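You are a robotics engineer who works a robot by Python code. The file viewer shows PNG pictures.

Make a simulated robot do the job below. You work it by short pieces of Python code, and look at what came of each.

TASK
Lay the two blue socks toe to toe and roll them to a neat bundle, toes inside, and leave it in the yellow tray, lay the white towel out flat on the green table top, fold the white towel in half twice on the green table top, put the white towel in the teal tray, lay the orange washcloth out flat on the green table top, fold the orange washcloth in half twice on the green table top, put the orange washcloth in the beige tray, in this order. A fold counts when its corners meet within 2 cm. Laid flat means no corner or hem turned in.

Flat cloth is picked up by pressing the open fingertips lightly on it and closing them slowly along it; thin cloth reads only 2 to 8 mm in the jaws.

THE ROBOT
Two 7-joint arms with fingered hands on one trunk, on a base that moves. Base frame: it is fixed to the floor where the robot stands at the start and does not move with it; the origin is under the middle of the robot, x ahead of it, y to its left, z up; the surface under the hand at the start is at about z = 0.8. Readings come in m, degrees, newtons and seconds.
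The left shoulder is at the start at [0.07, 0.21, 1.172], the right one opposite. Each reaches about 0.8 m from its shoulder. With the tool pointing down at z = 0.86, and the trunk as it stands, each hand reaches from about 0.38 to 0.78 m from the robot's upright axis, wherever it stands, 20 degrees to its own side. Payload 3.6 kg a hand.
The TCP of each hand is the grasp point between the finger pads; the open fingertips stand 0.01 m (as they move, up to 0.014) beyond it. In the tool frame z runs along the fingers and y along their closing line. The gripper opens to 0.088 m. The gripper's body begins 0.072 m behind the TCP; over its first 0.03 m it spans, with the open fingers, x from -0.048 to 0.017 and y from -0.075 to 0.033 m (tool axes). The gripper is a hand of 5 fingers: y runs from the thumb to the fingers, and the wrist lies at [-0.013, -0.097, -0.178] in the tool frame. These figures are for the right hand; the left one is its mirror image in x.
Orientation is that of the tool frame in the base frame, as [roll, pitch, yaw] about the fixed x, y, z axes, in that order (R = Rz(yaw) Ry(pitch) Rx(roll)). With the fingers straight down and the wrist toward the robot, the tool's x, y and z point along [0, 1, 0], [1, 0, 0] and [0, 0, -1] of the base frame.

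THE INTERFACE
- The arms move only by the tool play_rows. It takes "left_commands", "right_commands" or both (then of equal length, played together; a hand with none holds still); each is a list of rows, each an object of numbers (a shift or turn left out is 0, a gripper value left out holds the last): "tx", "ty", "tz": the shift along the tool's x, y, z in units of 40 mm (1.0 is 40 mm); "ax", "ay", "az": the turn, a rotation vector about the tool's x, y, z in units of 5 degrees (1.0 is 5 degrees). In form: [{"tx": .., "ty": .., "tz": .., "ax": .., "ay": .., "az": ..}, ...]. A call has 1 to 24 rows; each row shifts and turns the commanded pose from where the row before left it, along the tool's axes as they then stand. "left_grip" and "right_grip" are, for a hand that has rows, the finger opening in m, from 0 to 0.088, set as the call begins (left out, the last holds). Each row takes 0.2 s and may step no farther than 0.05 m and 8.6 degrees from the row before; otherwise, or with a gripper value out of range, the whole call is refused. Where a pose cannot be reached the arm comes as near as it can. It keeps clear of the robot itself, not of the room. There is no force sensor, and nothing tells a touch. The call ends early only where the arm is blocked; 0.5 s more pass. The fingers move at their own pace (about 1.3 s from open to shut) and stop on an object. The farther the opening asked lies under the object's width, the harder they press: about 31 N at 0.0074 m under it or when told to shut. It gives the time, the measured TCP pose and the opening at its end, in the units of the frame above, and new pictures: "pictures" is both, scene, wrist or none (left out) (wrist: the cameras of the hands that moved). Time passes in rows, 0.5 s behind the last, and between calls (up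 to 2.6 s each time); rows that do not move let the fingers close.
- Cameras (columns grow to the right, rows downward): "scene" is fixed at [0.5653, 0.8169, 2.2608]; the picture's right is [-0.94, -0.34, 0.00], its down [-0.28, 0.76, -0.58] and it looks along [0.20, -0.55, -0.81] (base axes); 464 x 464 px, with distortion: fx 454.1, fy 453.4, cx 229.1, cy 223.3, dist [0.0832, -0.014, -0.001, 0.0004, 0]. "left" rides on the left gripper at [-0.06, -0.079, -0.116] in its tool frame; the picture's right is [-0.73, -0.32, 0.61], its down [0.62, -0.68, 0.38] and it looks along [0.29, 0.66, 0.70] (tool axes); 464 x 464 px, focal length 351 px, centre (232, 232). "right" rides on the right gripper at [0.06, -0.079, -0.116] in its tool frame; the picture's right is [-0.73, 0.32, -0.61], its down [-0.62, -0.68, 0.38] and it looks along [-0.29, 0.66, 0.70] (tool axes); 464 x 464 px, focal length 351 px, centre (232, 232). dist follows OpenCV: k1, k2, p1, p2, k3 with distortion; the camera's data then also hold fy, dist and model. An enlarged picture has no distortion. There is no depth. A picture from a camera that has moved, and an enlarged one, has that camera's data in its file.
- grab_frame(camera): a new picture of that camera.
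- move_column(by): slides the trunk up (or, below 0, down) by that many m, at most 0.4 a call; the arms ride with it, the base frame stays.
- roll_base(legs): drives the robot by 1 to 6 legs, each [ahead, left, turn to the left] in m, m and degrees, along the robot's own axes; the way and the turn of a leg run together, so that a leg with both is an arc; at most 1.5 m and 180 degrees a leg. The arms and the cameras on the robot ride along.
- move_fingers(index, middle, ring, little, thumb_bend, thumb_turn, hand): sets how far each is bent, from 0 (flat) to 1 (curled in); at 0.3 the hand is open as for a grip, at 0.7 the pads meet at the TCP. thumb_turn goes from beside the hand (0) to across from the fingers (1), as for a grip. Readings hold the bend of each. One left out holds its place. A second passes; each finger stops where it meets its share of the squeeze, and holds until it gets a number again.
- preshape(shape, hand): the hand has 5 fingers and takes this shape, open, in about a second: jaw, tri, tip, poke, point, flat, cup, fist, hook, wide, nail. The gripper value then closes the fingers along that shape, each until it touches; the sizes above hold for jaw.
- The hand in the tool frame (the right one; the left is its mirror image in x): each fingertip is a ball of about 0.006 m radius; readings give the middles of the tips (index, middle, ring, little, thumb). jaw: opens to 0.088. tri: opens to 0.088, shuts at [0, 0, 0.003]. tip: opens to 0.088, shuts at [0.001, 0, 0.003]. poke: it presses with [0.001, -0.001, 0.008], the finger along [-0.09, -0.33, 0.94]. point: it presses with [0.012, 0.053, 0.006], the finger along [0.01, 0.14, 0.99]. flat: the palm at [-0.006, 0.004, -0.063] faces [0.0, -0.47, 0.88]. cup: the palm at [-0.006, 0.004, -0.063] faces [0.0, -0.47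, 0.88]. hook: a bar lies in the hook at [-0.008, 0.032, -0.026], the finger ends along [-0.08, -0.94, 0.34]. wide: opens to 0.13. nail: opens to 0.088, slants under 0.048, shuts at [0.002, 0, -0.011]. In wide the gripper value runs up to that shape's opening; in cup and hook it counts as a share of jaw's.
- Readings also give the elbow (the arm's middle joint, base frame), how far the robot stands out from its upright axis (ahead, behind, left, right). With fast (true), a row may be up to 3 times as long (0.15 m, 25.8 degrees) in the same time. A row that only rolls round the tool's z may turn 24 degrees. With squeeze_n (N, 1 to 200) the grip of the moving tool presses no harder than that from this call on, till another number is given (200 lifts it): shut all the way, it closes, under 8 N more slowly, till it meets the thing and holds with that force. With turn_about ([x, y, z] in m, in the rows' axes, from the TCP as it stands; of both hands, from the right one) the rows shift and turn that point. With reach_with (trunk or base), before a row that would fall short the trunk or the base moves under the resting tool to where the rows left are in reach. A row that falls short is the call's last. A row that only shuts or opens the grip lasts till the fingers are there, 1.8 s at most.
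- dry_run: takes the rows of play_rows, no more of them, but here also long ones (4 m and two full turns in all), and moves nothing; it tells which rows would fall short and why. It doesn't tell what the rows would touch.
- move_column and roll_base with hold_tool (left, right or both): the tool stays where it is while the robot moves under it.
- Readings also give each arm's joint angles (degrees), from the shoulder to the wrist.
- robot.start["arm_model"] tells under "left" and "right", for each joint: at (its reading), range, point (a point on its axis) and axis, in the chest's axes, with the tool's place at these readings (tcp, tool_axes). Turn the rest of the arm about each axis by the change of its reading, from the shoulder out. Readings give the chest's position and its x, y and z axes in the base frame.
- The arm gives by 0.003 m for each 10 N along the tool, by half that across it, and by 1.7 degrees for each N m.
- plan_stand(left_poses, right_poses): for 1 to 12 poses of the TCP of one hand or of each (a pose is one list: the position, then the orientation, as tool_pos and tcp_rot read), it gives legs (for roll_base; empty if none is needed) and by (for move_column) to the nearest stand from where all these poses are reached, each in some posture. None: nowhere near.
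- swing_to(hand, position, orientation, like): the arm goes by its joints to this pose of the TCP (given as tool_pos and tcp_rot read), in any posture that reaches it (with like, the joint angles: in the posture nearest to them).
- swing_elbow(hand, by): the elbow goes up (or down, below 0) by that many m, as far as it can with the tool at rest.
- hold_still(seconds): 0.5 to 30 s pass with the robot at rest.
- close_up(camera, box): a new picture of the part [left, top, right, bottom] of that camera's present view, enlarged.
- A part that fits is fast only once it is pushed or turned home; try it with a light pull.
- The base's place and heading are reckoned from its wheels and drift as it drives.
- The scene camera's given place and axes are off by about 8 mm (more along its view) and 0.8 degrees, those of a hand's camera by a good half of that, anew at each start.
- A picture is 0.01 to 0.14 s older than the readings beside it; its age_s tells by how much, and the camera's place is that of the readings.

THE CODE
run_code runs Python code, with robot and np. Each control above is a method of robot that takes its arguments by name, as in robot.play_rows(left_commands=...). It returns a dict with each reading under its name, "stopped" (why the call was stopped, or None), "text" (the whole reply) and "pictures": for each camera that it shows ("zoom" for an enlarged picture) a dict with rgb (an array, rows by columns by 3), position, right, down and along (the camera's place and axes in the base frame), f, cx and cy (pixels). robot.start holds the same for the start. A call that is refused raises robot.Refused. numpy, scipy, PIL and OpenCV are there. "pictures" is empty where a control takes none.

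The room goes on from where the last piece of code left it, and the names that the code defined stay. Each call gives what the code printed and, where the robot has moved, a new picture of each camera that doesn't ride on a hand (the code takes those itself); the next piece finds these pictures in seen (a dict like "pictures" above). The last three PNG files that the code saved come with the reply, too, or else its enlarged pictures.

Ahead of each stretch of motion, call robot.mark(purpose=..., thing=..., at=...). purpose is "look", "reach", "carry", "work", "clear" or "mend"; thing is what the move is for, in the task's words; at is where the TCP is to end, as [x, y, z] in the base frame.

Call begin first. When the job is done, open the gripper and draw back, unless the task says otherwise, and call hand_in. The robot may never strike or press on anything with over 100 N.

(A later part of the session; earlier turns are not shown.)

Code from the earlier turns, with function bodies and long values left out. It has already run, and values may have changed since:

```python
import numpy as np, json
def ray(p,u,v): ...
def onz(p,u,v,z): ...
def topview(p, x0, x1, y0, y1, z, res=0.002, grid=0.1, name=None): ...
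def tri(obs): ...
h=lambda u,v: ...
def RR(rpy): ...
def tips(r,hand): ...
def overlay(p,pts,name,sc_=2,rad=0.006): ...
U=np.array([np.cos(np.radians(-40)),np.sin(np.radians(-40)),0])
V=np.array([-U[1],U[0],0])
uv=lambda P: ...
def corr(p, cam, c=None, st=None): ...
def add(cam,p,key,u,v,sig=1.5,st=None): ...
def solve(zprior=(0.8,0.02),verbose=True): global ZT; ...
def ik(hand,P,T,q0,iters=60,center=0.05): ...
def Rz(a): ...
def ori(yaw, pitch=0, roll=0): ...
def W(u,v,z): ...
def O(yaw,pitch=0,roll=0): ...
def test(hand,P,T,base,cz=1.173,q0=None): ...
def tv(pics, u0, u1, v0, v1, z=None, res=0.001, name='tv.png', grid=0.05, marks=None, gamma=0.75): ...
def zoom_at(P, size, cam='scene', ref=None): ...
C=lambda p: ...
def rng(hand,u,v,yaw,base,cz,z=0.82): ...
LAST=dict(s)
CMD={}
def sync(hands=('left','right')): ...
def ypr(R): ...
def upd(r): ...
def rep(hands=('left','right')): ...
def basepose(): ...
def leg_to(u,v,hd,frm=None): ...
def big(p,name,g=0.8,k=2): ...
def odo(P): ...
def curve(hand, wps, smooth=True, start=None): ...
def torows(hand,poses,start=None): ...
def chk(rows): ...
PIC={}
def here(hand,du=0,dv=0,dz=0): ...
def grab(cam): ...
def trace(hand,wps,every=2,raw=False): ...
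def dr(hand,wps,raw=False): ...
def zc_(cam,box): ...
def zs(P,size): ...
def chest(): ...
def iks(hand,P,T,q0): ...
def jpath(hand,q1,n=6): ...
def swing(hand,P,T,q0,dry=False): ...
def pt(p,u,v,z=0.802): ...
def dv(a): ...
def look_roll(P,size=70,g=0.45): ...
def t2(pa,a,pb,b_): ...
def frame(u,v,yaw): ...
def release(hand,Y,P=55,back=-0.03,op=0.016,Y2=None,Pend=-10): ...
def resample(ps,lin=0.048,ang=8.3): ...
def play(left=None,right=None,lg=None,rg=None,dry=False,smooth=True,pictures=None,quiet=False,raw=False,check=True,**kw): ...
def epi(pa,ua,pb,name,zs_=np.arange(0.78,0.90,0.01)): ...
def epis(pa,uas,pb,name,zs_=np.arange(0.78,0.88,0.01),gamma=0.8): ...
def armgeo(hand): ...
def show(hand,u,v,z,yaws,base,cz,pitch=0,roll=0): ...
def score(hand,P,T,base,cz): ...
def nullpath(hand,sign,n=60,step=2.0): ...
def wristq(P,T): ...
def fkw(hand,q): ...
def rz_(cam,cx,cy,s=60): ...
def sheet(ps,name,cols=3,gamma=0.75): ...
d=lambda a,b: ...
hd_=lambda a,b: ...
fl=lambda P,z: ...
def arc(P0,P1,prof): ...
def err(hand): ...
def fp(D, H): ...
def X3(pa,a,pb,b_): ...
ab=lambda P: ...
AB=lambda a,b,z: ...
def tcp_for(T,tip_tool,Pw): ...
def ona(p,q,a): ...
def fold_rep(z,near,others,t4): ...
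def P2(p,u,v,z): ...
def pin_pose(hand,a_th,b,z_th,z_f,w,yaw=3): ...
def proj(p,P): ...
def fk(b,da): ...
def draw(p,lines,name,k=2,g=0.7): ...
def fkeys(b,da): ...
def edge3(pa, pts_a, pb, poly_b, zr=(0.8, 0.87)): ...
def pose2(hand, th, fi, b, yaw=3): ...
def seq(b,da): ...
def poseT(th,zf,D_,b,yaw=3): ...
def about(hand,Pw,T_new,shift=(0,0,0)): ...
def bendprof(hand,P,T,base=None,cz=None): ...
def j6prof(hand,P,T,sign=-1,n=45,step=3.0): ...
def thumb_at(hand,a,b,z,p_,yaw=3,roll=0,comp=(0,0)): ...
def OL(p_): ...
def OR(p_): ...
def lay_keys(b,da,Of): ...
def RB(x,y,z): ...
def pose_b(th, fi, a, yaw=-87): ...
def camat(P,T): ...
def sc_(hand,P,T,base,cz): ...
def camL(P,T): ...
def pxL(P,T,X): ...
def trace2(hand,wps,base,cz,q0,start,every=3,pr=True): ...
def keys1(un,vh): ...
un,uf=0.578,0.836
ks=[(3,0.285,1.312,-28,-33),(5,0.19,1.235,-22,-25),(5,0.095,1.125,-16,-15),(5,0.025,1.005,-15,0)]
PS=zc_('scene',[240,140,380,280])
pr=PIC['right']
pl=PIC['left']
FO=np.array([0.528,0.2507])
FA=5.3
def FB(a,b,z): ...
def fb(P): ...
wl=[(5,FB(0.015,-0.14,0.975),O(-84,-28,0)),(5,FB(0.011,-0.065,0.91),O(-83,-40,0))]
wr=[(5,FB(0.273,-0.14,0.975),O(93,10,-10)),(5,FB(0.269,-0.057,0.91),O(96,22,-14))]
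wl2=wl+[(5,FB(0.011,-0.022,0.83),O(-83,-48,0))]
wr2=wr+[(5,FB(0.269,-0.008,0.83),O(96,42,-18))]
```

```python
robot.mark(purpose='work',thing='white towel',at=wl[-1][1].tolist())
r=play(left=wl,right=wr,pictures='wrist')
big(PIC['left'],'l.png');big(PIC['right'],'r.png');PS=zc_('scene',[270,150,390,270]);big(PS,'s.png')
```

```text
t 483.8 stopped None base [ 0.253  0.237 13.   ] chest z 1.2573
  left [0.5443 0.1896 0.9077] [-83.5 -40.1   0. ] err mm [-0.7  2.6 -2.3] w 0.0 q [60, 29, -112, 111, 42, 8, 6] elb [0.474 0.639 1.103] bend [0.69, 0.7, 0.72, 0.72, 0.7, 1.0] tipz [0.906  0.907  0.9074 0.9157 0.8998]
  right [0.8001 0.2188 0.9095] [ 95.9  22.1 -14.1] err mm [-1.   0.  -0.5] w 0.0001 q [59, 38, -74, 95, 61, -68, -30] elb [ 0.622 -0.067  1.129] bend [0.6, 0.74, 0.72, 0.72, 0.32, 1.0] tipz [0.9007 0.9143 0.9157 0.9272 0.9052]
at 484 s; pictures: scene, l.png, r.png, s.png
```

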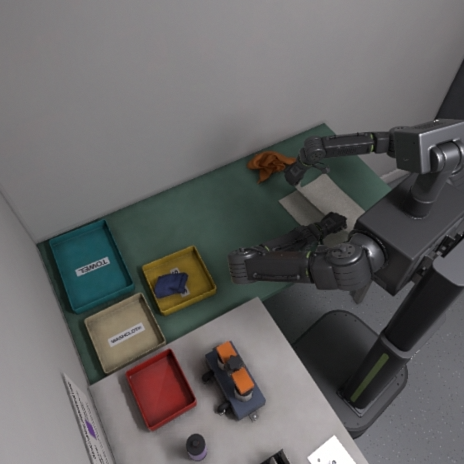

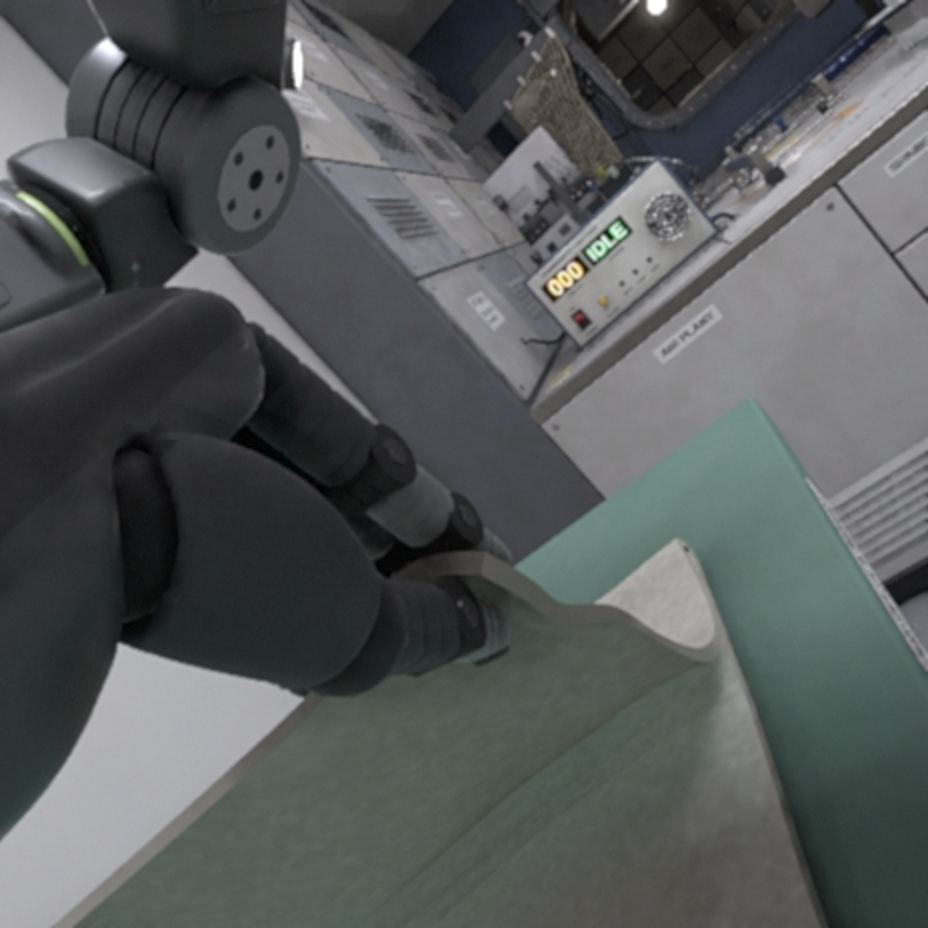

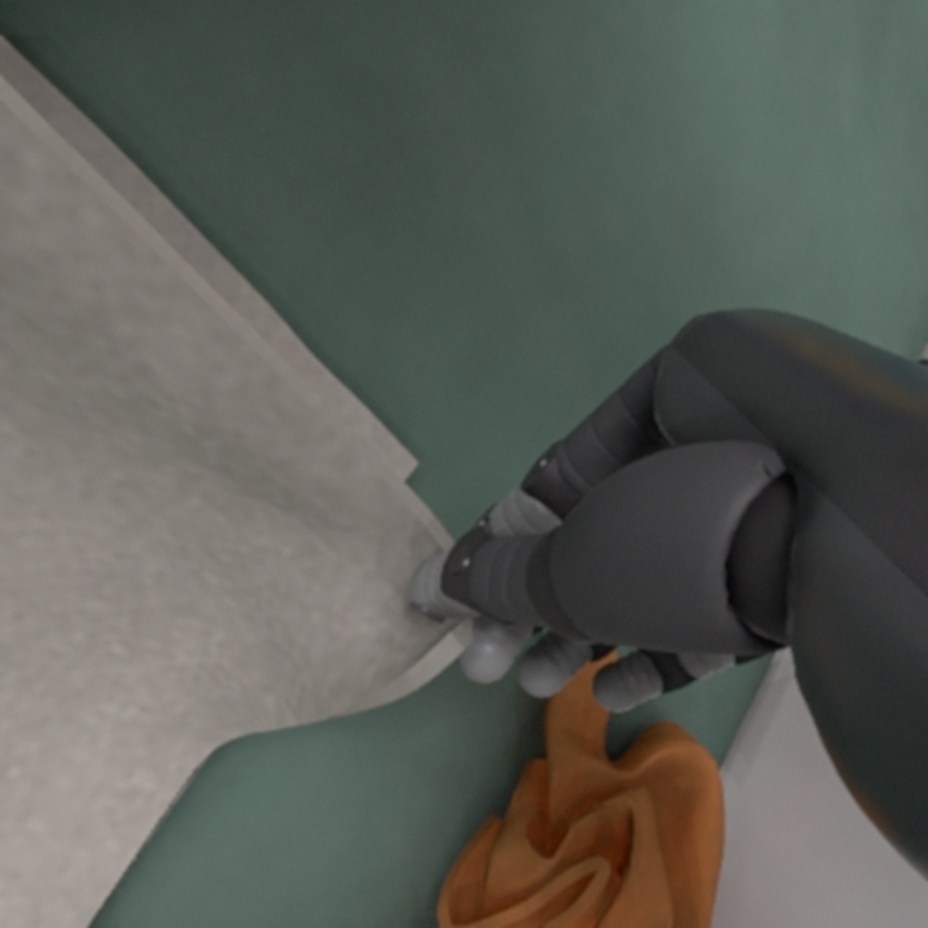

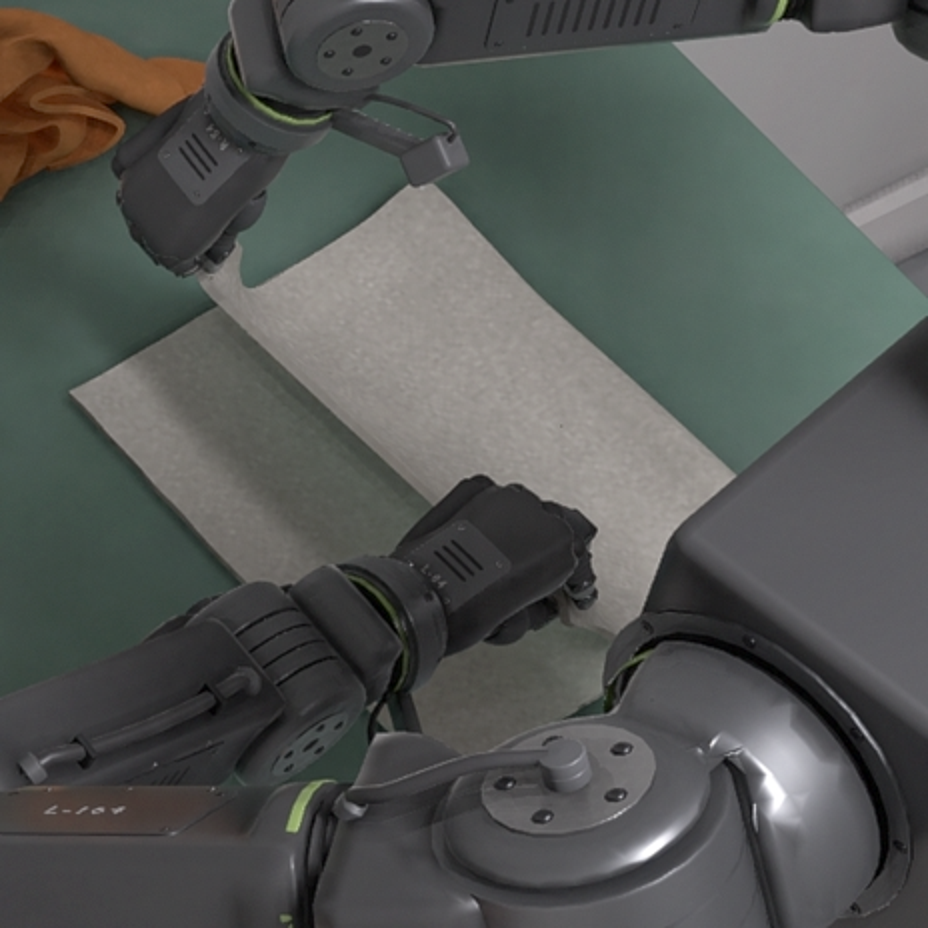

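```python
pr=PIC['right'];pl=PIC['left']
print('scene F0',fb(P2(PS,69,392,.805)),'hem',fb(P2(PS,160,490,.803)),fb(P2(PS,243,583,.803)),'far edge',fb(P2(PS,215,308,.805)))
print('scene fold',[fb(P2(PS,*p,.811)) for p in [(432,182),(530,285),(620,370),(735,475)]])
print('scene top far edge',[fb(P2(PS,*p,.812)) for p in [(408,186),(365,222),(310,255)]])
print('right F0',fb(P2(pr,419,463,.805)),'hem',[fb(P2(pr,*p,.805)) for p in [(300,342),(150,178),(2,35)]])
print('left near edge',[fb(P2(pl,*p,.802)) for p in [(826,925),(775,790),(735,660)]],'fold corner',fb(P2(pl,680,541,.818)),fb(P2(pl,692,548,.81)))
PZ=zc_('left',[290,250,410,370]);big(PZ,'z.png')
```

```text
scene F0 [ 0.2977 -0.004   0.805 ] hem [ 0.2217 -0.0041  0.803 ] [ 0.1523 -0.0018  0.803 ] far edge [ 0.2985 -0.1029  0.805 ]
scene fold [array([ 0.2968, -0.2527,  0.811 ]), array([ 0.2119, -0.247 ,  0.811 ]), array([ 0.142 , -0.2464,  0.811 ]), array([ 0.0578, -0.2473,  0.811 ])]
scene top far edge [array([ 0.3015, -0.2393,  0.812 ]), array([ 0.2951, -0.2032,  0.812 ]), array([ 0.294 , -0.1637,  0.812 ])]
right F0 [ 0.2947 -0.0016  0.805 ] hem [array([ 0.2319, -0.0014,  0.805 ]), array([0.1689, 0.0012, 0.805 ]), array([ 1.238e-01, -3.000e-04,  8.050e-01])]
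left near edge [array([ 7.00e-04, -5.60e-02,  8.02e-01]), array([ 0.0013, -0.0958,  0.802 ]), array([-8.000e-04, -1.563e-01,  8.020e-01])] fold corner [-0.0019 -0.2302  0.818 ] [-0.0031 -0.2351  0.81  ]
at 484 s; pictures: z.png
```

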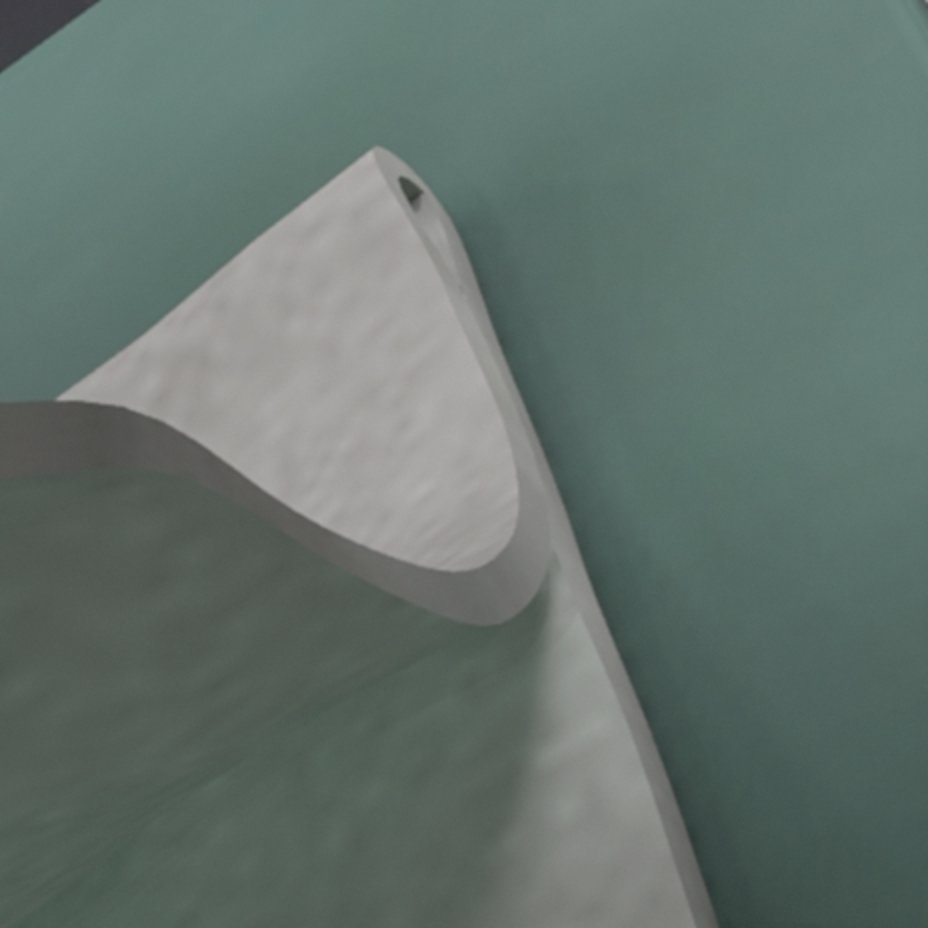

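```python
wl=[(3,FB(0.010,-0.061,0.903),O(-83,-42,0)),(3,FB(0.010,-0.045,0.866),O(-83,-45,0)),(3,FB(0.010,-0.033,0.835),O(-83,-48,0))]
wr=[(3,FB(0.270,-0.041,0.903),O(96,28,-15)),(3,FB(0.270,-0.026,0.866),O(96,36,-16)),(3,FB(0.270,-0.015,0.836),O(96,42,-16))]
robot.mark(purpose='work',thing='white towel',at=wl[-1][1].tolist())
r=play(left=wl,right=wr,pictures='wrist')
big(PIC['left'],'l.png');big(PIC['right'],'r.png');PS=zc_('scene',[270,150,390,270]);big(PS,'s.png')
```

```text
t 486.2 stopped None base [ 0.253  0.237 13.   ] chest z 1.2595
  left [0.5406 0.2205 0.8328] [-83.1 -48.3   0.1] err mm [-0.4  1.7 -2.2] w 0.0 q [53, 27, -120, 92, 35, 34, 8] elb [0.462 0.623 1.076] bend [0.69, 0.7, 0.72, 0.72, 0.7, 1.0] tipz [0.8319 0.8326 0.832  0.8399 0.8243]
  right [0.7976 0.2592 0.8348] [ 95.7  42.  -16.3] err mm [-0.7 -1.5 -1.2] w 0.0001 q [64, 18, -93, 74, 50, -72, -16] elb [0.644 0.045 1.125] bend [0.6, 0.74, 0.72, 0.72, 0.32, 1.0] tipz [0.8237 0.8416 0.8421 0.852  0.8301]
at 486 s; pictures: scene, l.png, r.png, s.png
```

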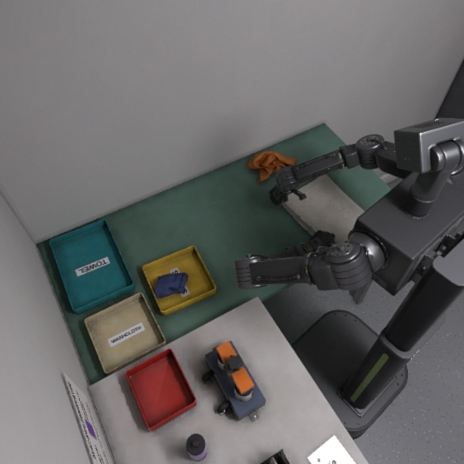

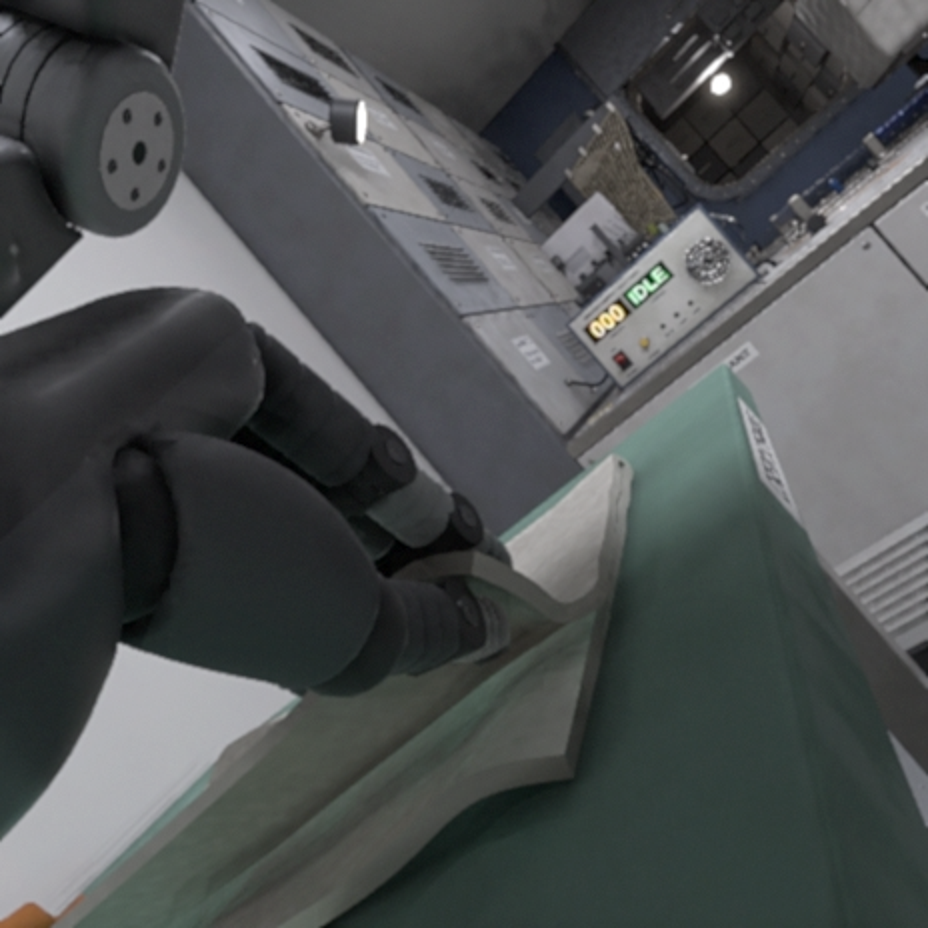

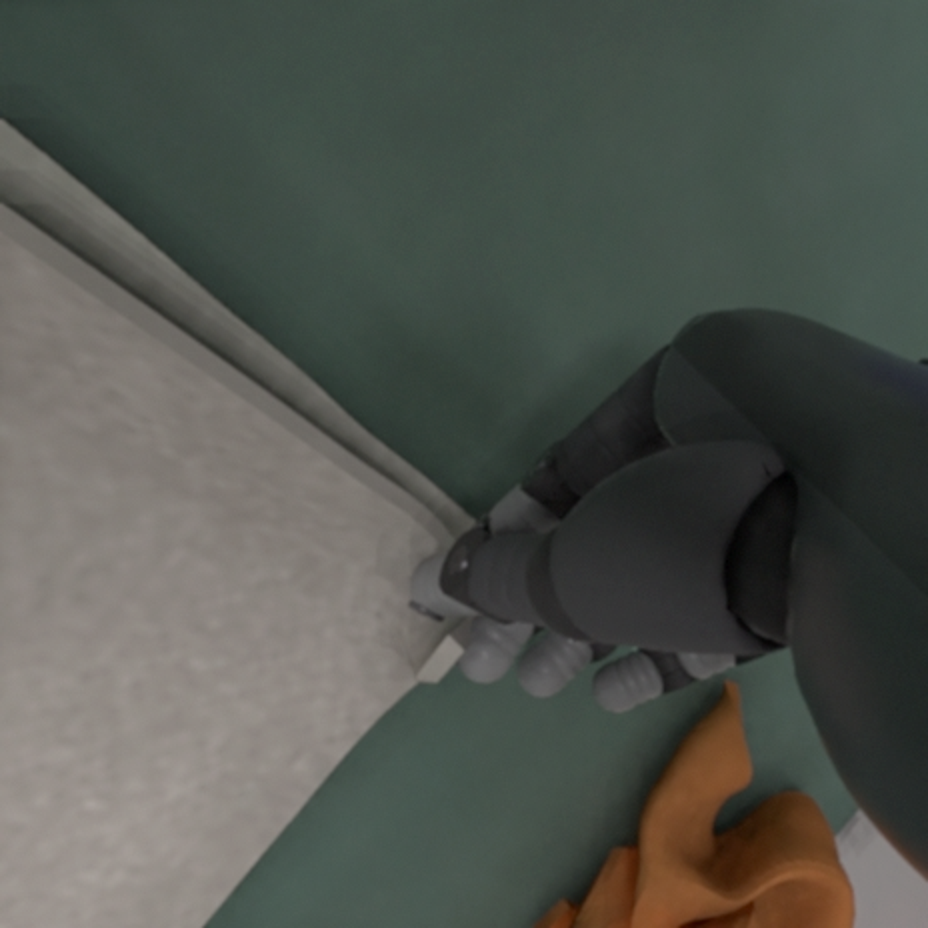

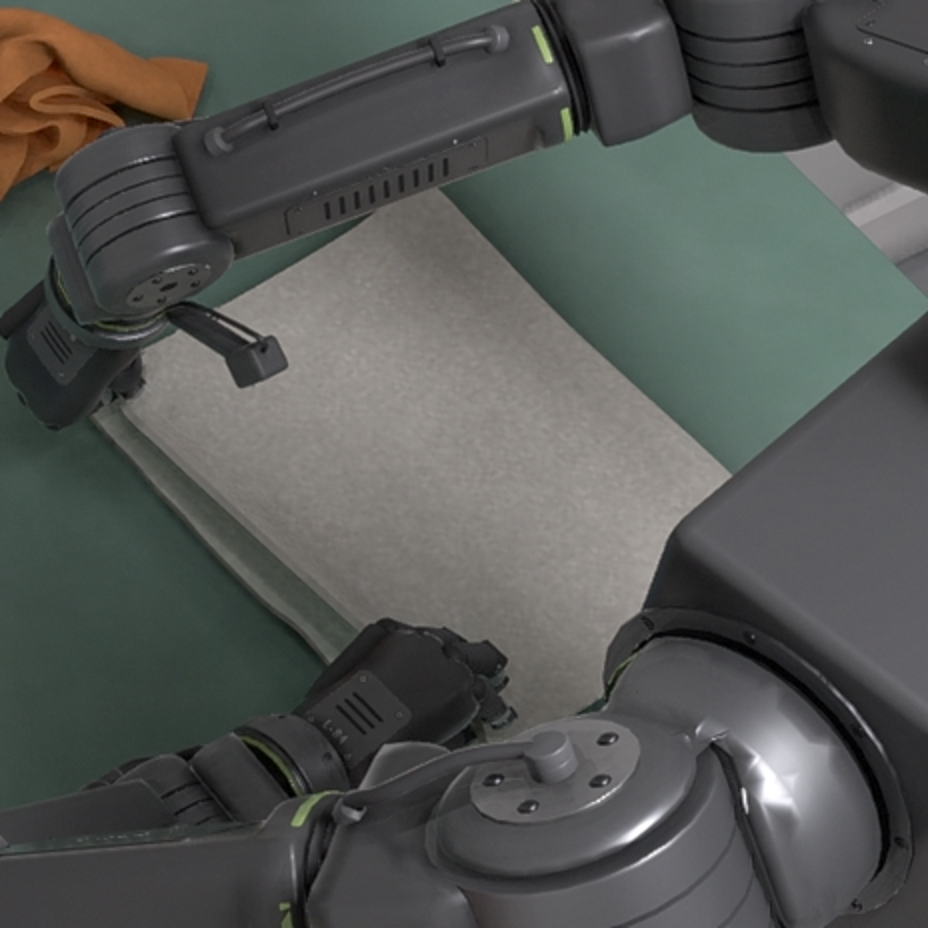

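```python
pr=PIC['right'];pl=PIC['left']
print('left N0 (bottom)',fb(P2(pl,573,779,.7995)),'top',fb(P2(pl,566,755,.8045)),'edge',[fb(P2(pl,*p,.7995)) for p in [(590,710),(612,600)]])
print('left hem',[fb(P2(pl,*p,.7995)) for p in [(500,792),(440,830),(335,922)]])
print('scene fold',[fb(P2(PS,*p,.811)) for p in [(440,188),(530,287),(620,372),(730,473)]])
print('scene hem',[fb(P2(PS,*p,.802)) for p in [(95,420),(160,495),(240,583),(290,628),(328,664)]])
print('scene far edge',[fb(P2(PS,*p,.811)) for p in [(380,210),(300,262),(230,302)]])
print('right hem',[fb(P2(pr,*p,.805)) for p in [(475,520),(300,370),(150,238),(2,118)]])
print('right far edge',[fb(P2(pr,*p,.811)) for p in [(203,926),(280,832),(350,748)]])
print('right top hem',[fb(P2(pr,*p,.826)) for p in [(420,503),(300,412),(150,305),(2,203)]])
PZ=zc_('left',[210,210,350,350]);big(PZ,'z.png',0.6);PZr=zc_('right',[170,220,310,360]);big(PZr,'z2.png',0.6)
print(fb(pl['position']),fb(pr['position']),[fb(x) for x in tips(LAST,'right')])
```

```text
left N0 (bottom) [ 0.0037 -0.0033  0.7995] top [ 6.000e-04 -1.100e-03  8.045e-01] edge [array([ 0.0024, -0.0244,  0.7995]), array([ 0.0011, -0.0803,  0.7995])]
left hem [array([ 0.0236, -0.0148,  0.7995]), array([ 0.04  , -0.0149,  0.7995]), array([ 0.0654, -0.0051,  0.7995])]
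scene fold [array([ 0.291 , -0.2534,  0.811 ]), array([ 0.2109, -0.2461,  0.811 ]), array([ 0.141 , -0.2455,  0.811 ]), array([ 0.0602, -0.2461,  0.811 ])]
scene hem [array([ 0.277 , -0.0053,  0.802 ]), array([ 0.2197, -0.0026,  0.802 ]), array([ 0.1536, -0.0011,  0.802 ]), array([ 0.1181, -0.004 ,  0.802 ]), array([ 0.0908, -0.0056,  0.802 ])]
scene far edge [array([ 0.2976, -0.2162,  0.811 ]), array([ 0.2939, -0.1568,  0.811 ]), array([ 0.2937, -0.1084,  0.811 ])]
right hem [array([ 2.801e-01, -1.000e-04,  8.050e-01]), array([0.2206, 0.0011, 0.805 ]), array([0.1841, 0.0023, 0.805 ]), array([0.1574, 0.002 , 0.805 ])]
right far edge [array([ 0.2921, -0.1221,  0.811 ]), array([ 0.2917, -0.0919,  0.811 ]), array([ 0.2916, -0.0646,  0.811 ])]
right top hem [array([ 0.251 , -0.0039,  0.826 ]), array([ 0.2188, -0.0043,  0.826 ]), array([ 0.1887, -0.0055,  0.826 ]), array([ 0.166 , -0.0069,  0.826 ])]
[-0.0535  0.103   0.8487] [0.1739 0.0043 0.9488] [array([ 0.2726, -0.011 ,  0.8237]), array([ 0.2754, -0.0208,  0.8416]), array([ 0.2923, -0.0169,  0.8421]), array([ 0.3008, -0.0096,  0.852 ]), array([ 0.2641, -0.0165,  0.8301])]
at 486 s; pictures: z.png, z2.png
```

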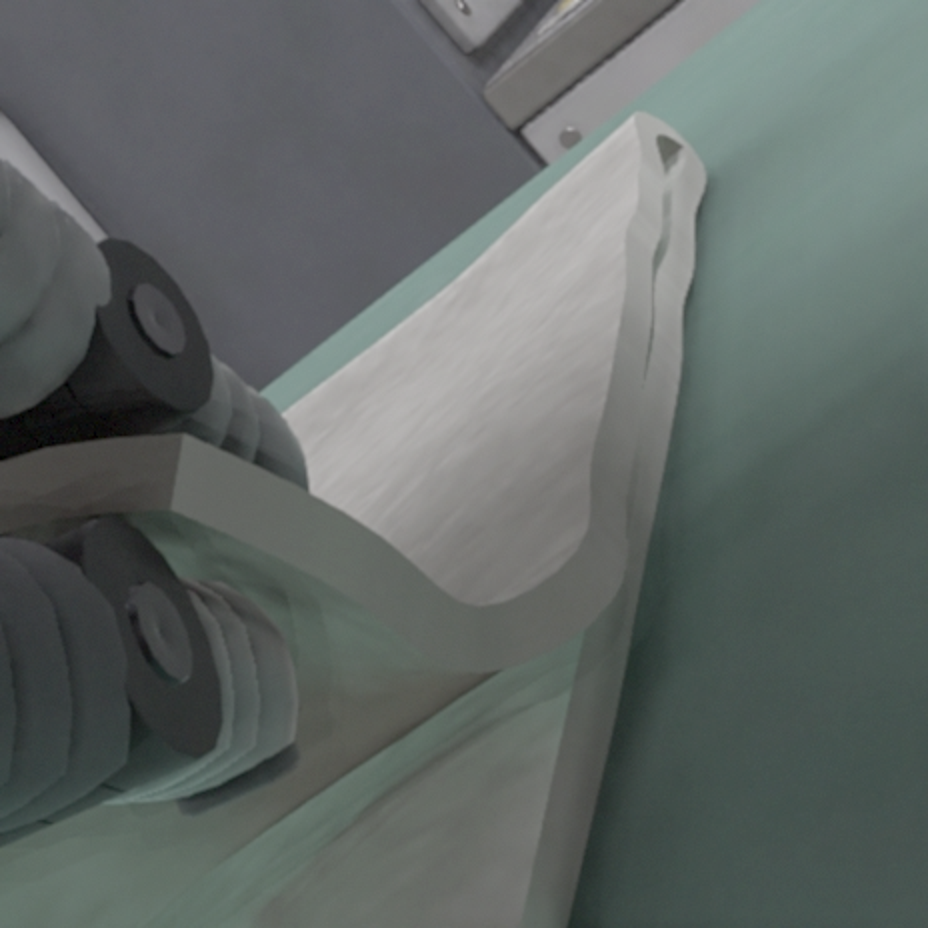

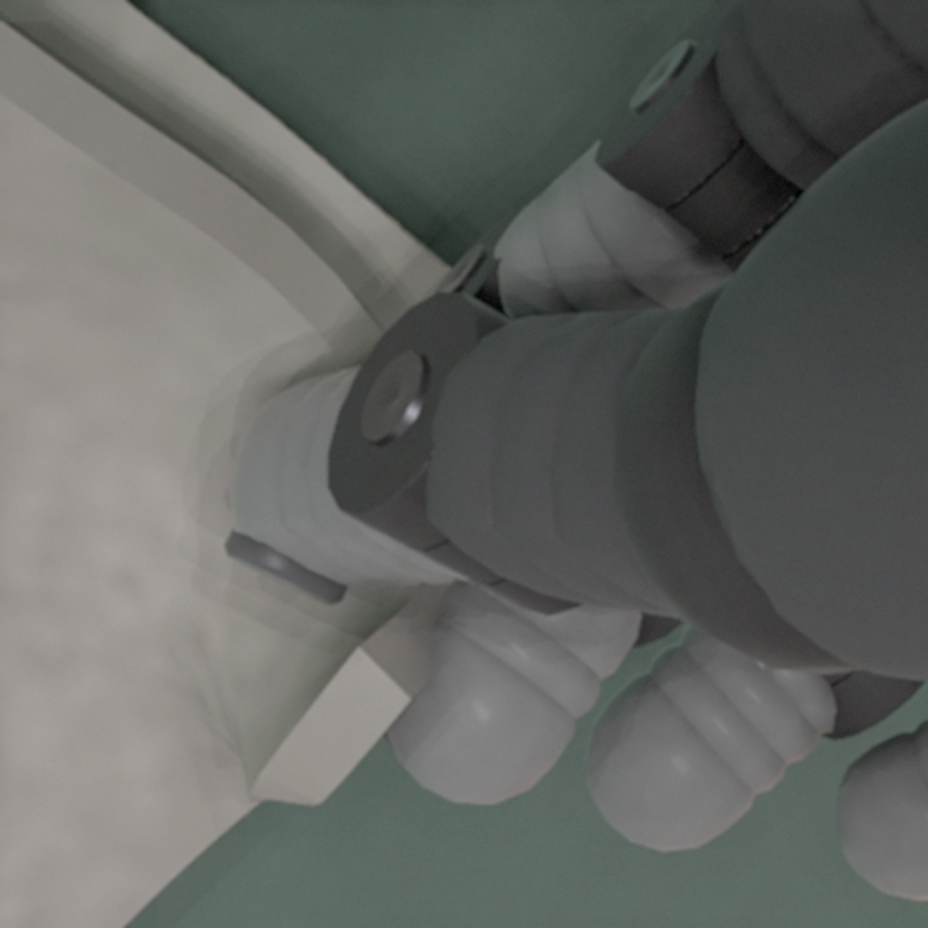

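```python
def onplane(p,px,P0,n):
    o=p['position'];dd=P2(p,*px,0.5)-o;dd=dd*np.sign(dd@p['along']);return o+dd*((P0-o)@n)/(dd@n)
Pl=np.array(LAST['left_tool_pos']);Tl=RR(LAST['left_tcp_rot'])
for y in (0.0,0.003,0.006):
    X=onplane(PZ,(178,472),Pl+Tl[:,1]*y,Tl[:,1]);print('N1',y,fb(X),(Tl.T@(X-Pl)).round(4))
print('tips',np.round(LAST['left_fingertips'],4).tolist())
na=FB(1,0,0)-FB(0,0,0)
for a0 in (-0.002,-0.005,-0.008):
    C_=[fb(onplane(PZ,px,FB(a0,0,0),na)) for px in [(178,472),(330,548),(420,610),(490,636),(570,600),(605,530)]]
    print(a0,[c[1:].round(3).tolist() for c in C_],round(sum(np.linalg.norm(C_[i+1]-C_[i]) for i in range(5)),4))
print('top layer near edge (upper rim z=.811 / lower rim .805)',[fb(P2(PZ,*p,.8105)) for p in [(592,480),(605,400),(626,260)]],[fb(P2(PZ,*p,.805)) for p in [(628,530),(640,410),(655,270)]])
print('bottom near edge',[fb(P2(PZ,*p,.7992)) for p in [(570,925),(625,680),(655,520),(678,400),(695,270)]])
```

```text
N1 0.0 [ 0.0026 -0.0281  0.8357] [-0.0071  0.     -0.0044]
N1 0.003 [ 0.0048 -0.0331  0.8352] [-0.0051  0.003  -0.0003]
N1 0.006 [ 0.0069 -0.0382  0.8347] [-0.0031  0.006   0.0038]
tips [[-0.0066, 0.0029, 0.0046], [0.0089, 0.0042, 0.0051], [0.0234, -0.0011, 0.0], [0.0364, 0.0006, -0.0099], [0.0011, -0.0084, 0.0033]]
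-0.002 [[-0.017, 0.837], [-0.028, 0.827], [-0.032, 0.819], [-0.039, 0.814], [-0.057, 0.808], [-0.075, 0.806]] 0.069
-0.005 [[-0.01, 0.838], [-0.02, 0.828], [-0.024, 0.821], [-0.031, 0.816], [-0.047, 0.811], [-0.065, 0.809]] 0.065
-0.008 [[-0.003, 0.838], [-0.012, 0.829], [-0.016, 0.823], [-0.022, 0.818], [-0.038, 0.813], [-0.054, 0.811]] 0.061
top layer near edge (upper rim z=.811 / lower rim .805) [array([-0.0042, -0.074 ,  0.8105]), array([-0.0034, -0.0971,  0.8105]), array([-0.0012, -0.1552,  0.8105])] [array([-0.003 , -0.0768,  0.805 ]), array([-0.0017, -0.1116,  0.805 ]), array([ 3.000e-04, -1.719e-01,  8.050e-01])]
bottom near edge [array([ 0.0026, -0.0291,  0.7992]), array([ 0.0011, -0.0638,  0.7992]), array([ 4.000e-04, -9.780e-02,  7.992e-01]), array([-4.000e-04, -1.327e-01,  7.992e-01]), array([-2.000e-04, -1.892e-01,  7.992e-01])]
at 486 s; pictures: none, as the robot has not moved
```

```python
wl=[(3,FB(0.006,-0.054,0.888),O(-83,-45,0)),(2,FB(0.002,-0.052,0.882),O(-83,-45,0)),(4,FB(0.003,-0.034,0.835),O(-83,-48,0))]
wr=[(3,FB(0.266,-0.030,0.888),O(96,36,-16)),(2,FB(0.262,-0.026,0.882),O(96,36,-16)),(4,FB(0.263,-0.010,0.836),O(96,42,-16))]
robot.mark(purpose='work',thing='white towel',at=wl[-1][1].tolist())
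r=play(left=wl,right=wr,pictures='wrist')
big(PIC['left'],'l.png',0.6);big(PIC['right'],'r.png');PS=zc_('scene',[270,150,390,270]);big(PS,'s.png')
```

```text
t 488.6 stopped None base [ 0.253  0.237 13.   ] chest z 1.2612
  left [0.5329 0.2186 0.8353] [-83.1 -48.3  -0.1] err mm [-1.2  1.4  0.3] w 0.0 q [52, 28, -119, 92, 34, 33, 7] elb [0.453 0.623 1.074] bend [0.69, 0.7, 0.72, 0.72, 0.7, 1.0] tipz [0.8344 0.835  0.8344 0.8423 0.8268]
  right [0.7912 0.2648 0.8352] [ 95.8  41.8 -16.2] err mm [ 0.4 -0.2 -0.8] w 0.0001 q [68, 17, -101, 75, 55, -69, -12] elb [0.649 0.053 1.142] bend [0.6, 0.74, 0.72, 0.72, 0.32, 1.0] tipz [0.8241 0.842  0.8425 0.8524 0.8305]
at 489 s; pictures: scene, l.png, r.png, s.png
```

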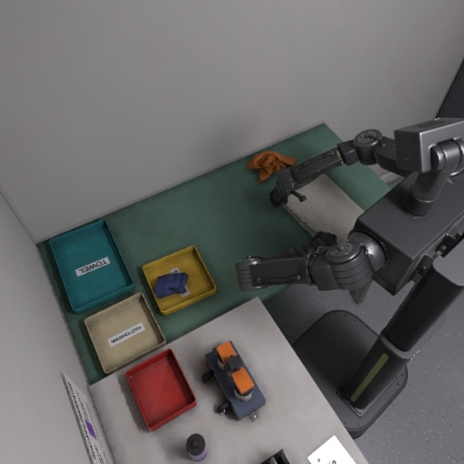

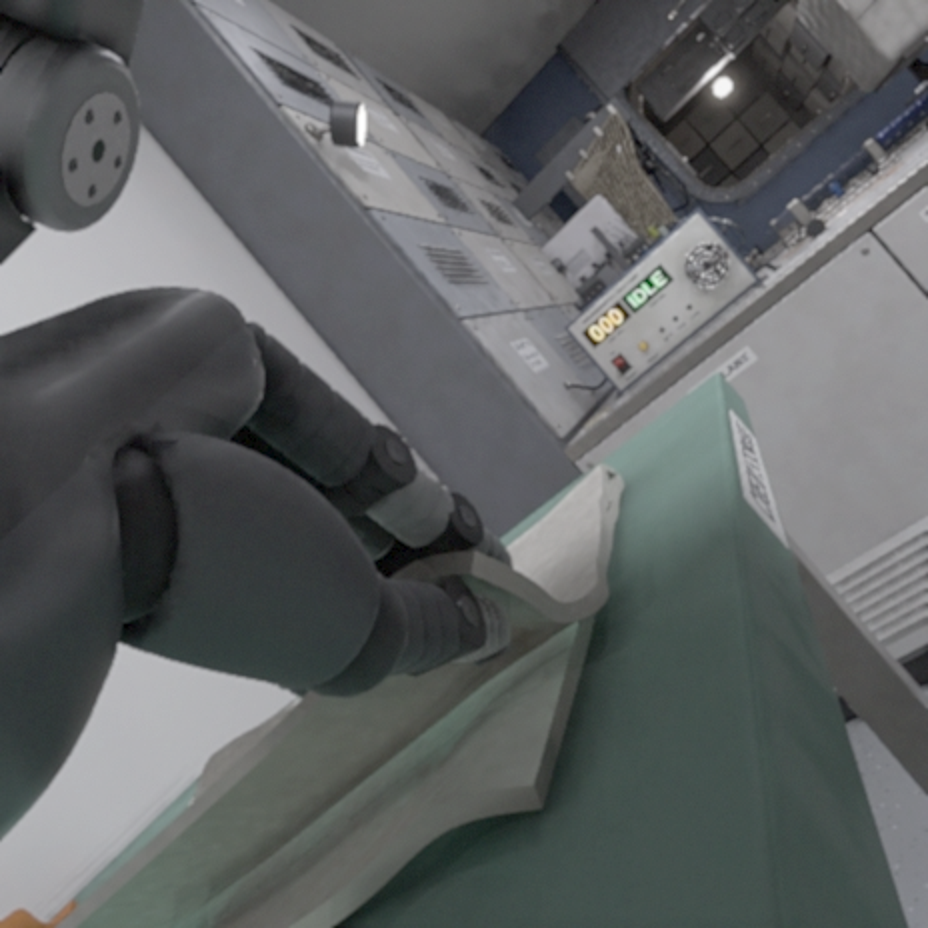

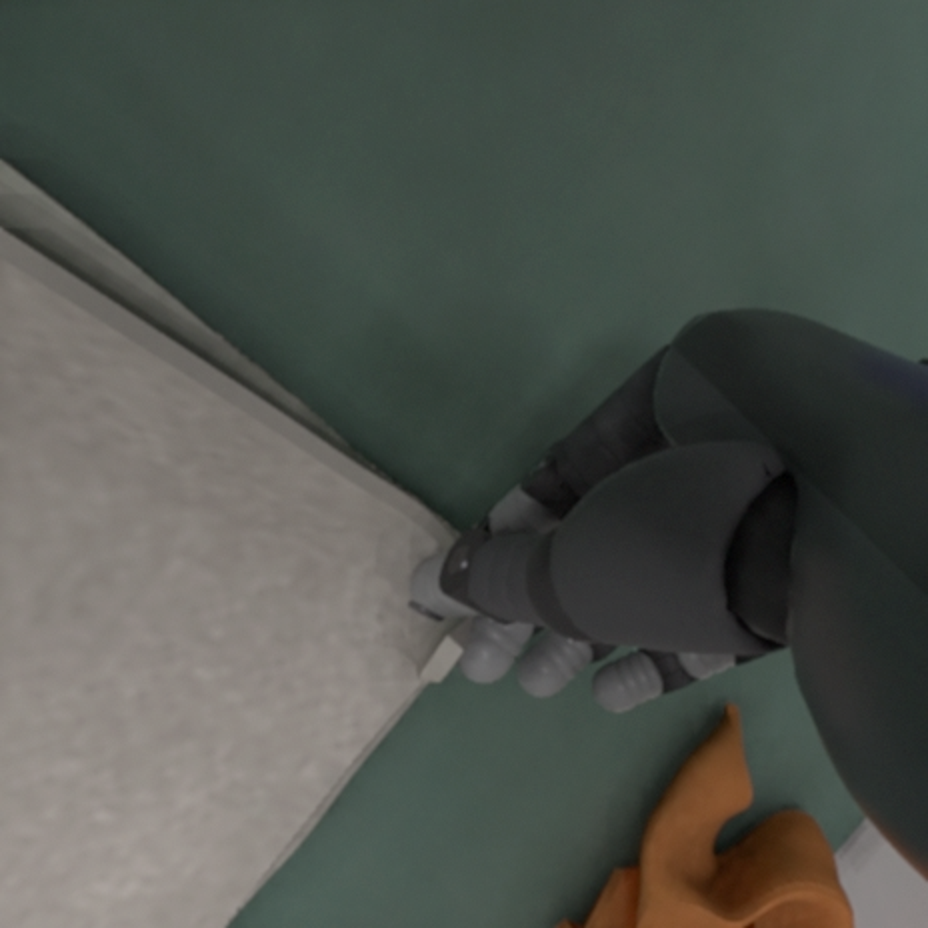

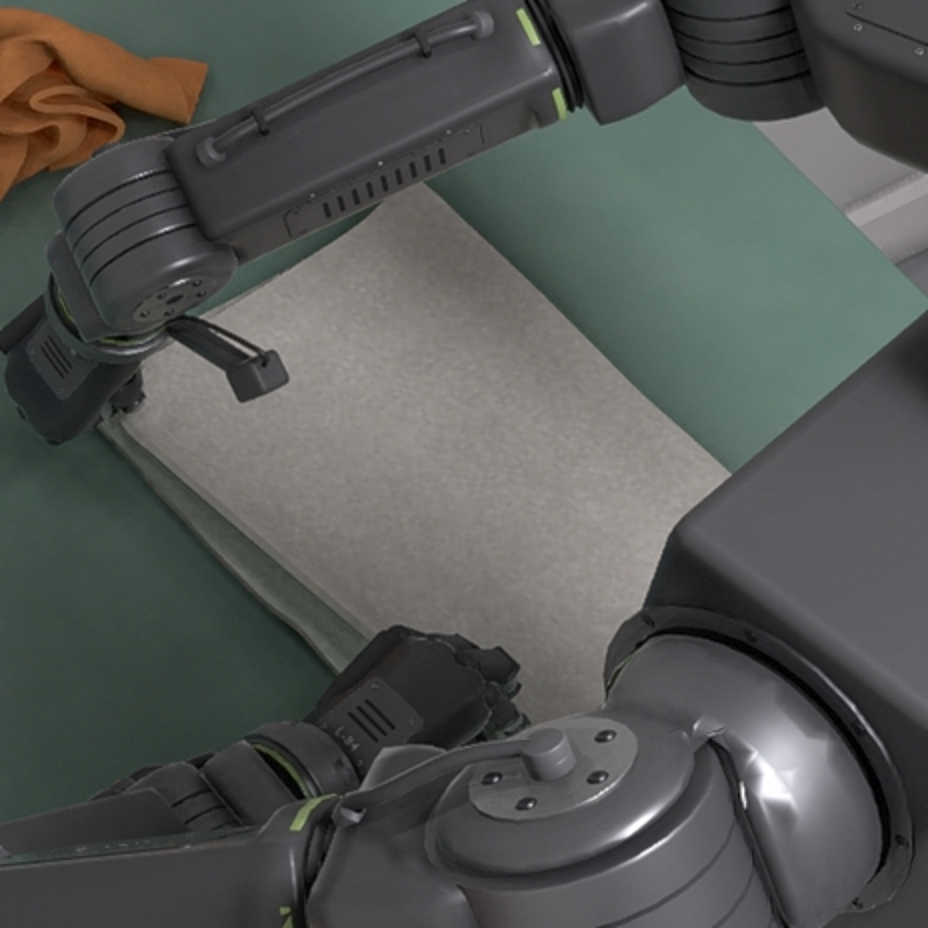

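```python
pr=PIC['right'];pl=PIC['left']
print('left N0 (bottom)',fb(P2(pl,543,809,.7995)),'edge',[fb(P2(pl,*p,.7995)) for p in [(565,730),(592,630)]])
print('top near edge',[fb(P2(pl,*p,.805)) for p in [(608,595),(607,575),(615,520)]])
print('right hem',[fb(P2(pr,*p,.805)) for p in [(460,528),(300,398),(150,278),(2,160)]])
print('right far edge bottom',[fb(P2(pr,*p,.805)) for p in [(228,926),(310,828),(425,690)]],'top',[fb(P2(pr,*p,.811)) for p in [(285,850),(350,765),(390,718)]])
print('right top hem',[fb(P2(pr,*p,.826)) for p in [(420,503),(300,425),(150,325),(2,228)]])
```

```text
left N0 (bottom) [ 0.0055 -0.0059  0.7995] edge [array([ 0.0044, -0.0296,  0.7995]), array([ 0.0026, -0.0764,  0.7995])]
top near edge [array([-0.0074, -0.0749,  0.805 ]), array([-0.0055, -0.0934,  0.805 ]), array([-0.004 , -0.1564,  0.805 ])]
right hem [array([0.2694, 0.0018, 0.805 ]), array([0.2165, 0.0022, 0.805 ]), array([0.1807, 0.0022, 0.805 ]), array([0.1536, 0.0021, 0.805 ])]
right far edge bottom [array([ 0.2952, -0.1184,  0.805 ]), array([ 0.2951, -0.0851,  0.805 ]), array([ 0.2949, -0.0378,  0.805 ])] top [array([ 0.2881, -0.0889,  0.811 ]), array([ 0.2865, -0.0619,  0.811 ]), array([ 0.2866, -0.0465,  0.811 ])]
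right top hem [array([0.2426, 0.0018, 0.826 ]), array([ 2.125e-01, -5.000e-04,  8.260e-01]), array([ 0.183 , -0.0025,  0.826 ]), array([ 0.1606, -0.0043,  0.826 ])]
at 489 s; pictures: none, as the robot has not moved
```

```python
PL,TL=CMD['left'];PR,TR=CMD['right']
wl=[(2,PL,TL),(4,PL-0.045*TL[:,2],TL),(4,FB(0.01,0.03,0.91),O(-65,-25,0))]
wr=[(2,PR,TR),(4,PR-0.045*TR[:,2],TR),(4,FB(0.27,0.03,0.91),O(75,20,-8))]
robot.mark(purpose='clear',thing='white towel',at=wl[-1][1].tolist())
r=play(left=wl,right=wr,lg=0.026,rg=0.026,pictures='wrist')
big(PIC['left'],'l.png',0.6);big(PIC['right'],'r.png');PS=zc_('scene',[270,150,390,270]);big(PS,'s.png')
```

```text
t 492.6 stopped None base [ 0.253  0.237 13.   ] chest z 1.2569
  left [0.535  0.2839 0.9067] [-65.3 -25.2  -0.2] err mm [-0.2  2.4 -3.3] w 0.0275 q [33, 49, -82, 130, 34, -23, 5] elb [0.346 0.697 1.071] bend [0.58, 0.58, 0.58, 0.58, 0.58, 1.0] tipz [0.9122 0.9125 0.915  0.9252 0.8958]
  right [0.7962 0.3063 0.9079] [74.8 20.3 -8.1] err mm [ 2.1  0.8 -2.1] w 0.0273 q [73, 24, -92, 83, 67, -62, 0] elb [0.66  0.016 1.172] bend [0.58, 0.58, 0.58, 0.59, 0.57, 1.0] tipz [0.8976 0.8996 0.9041 0.9152 0.9126]
at 493 s; pictures: scene, l.png, r.png, s.png
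```

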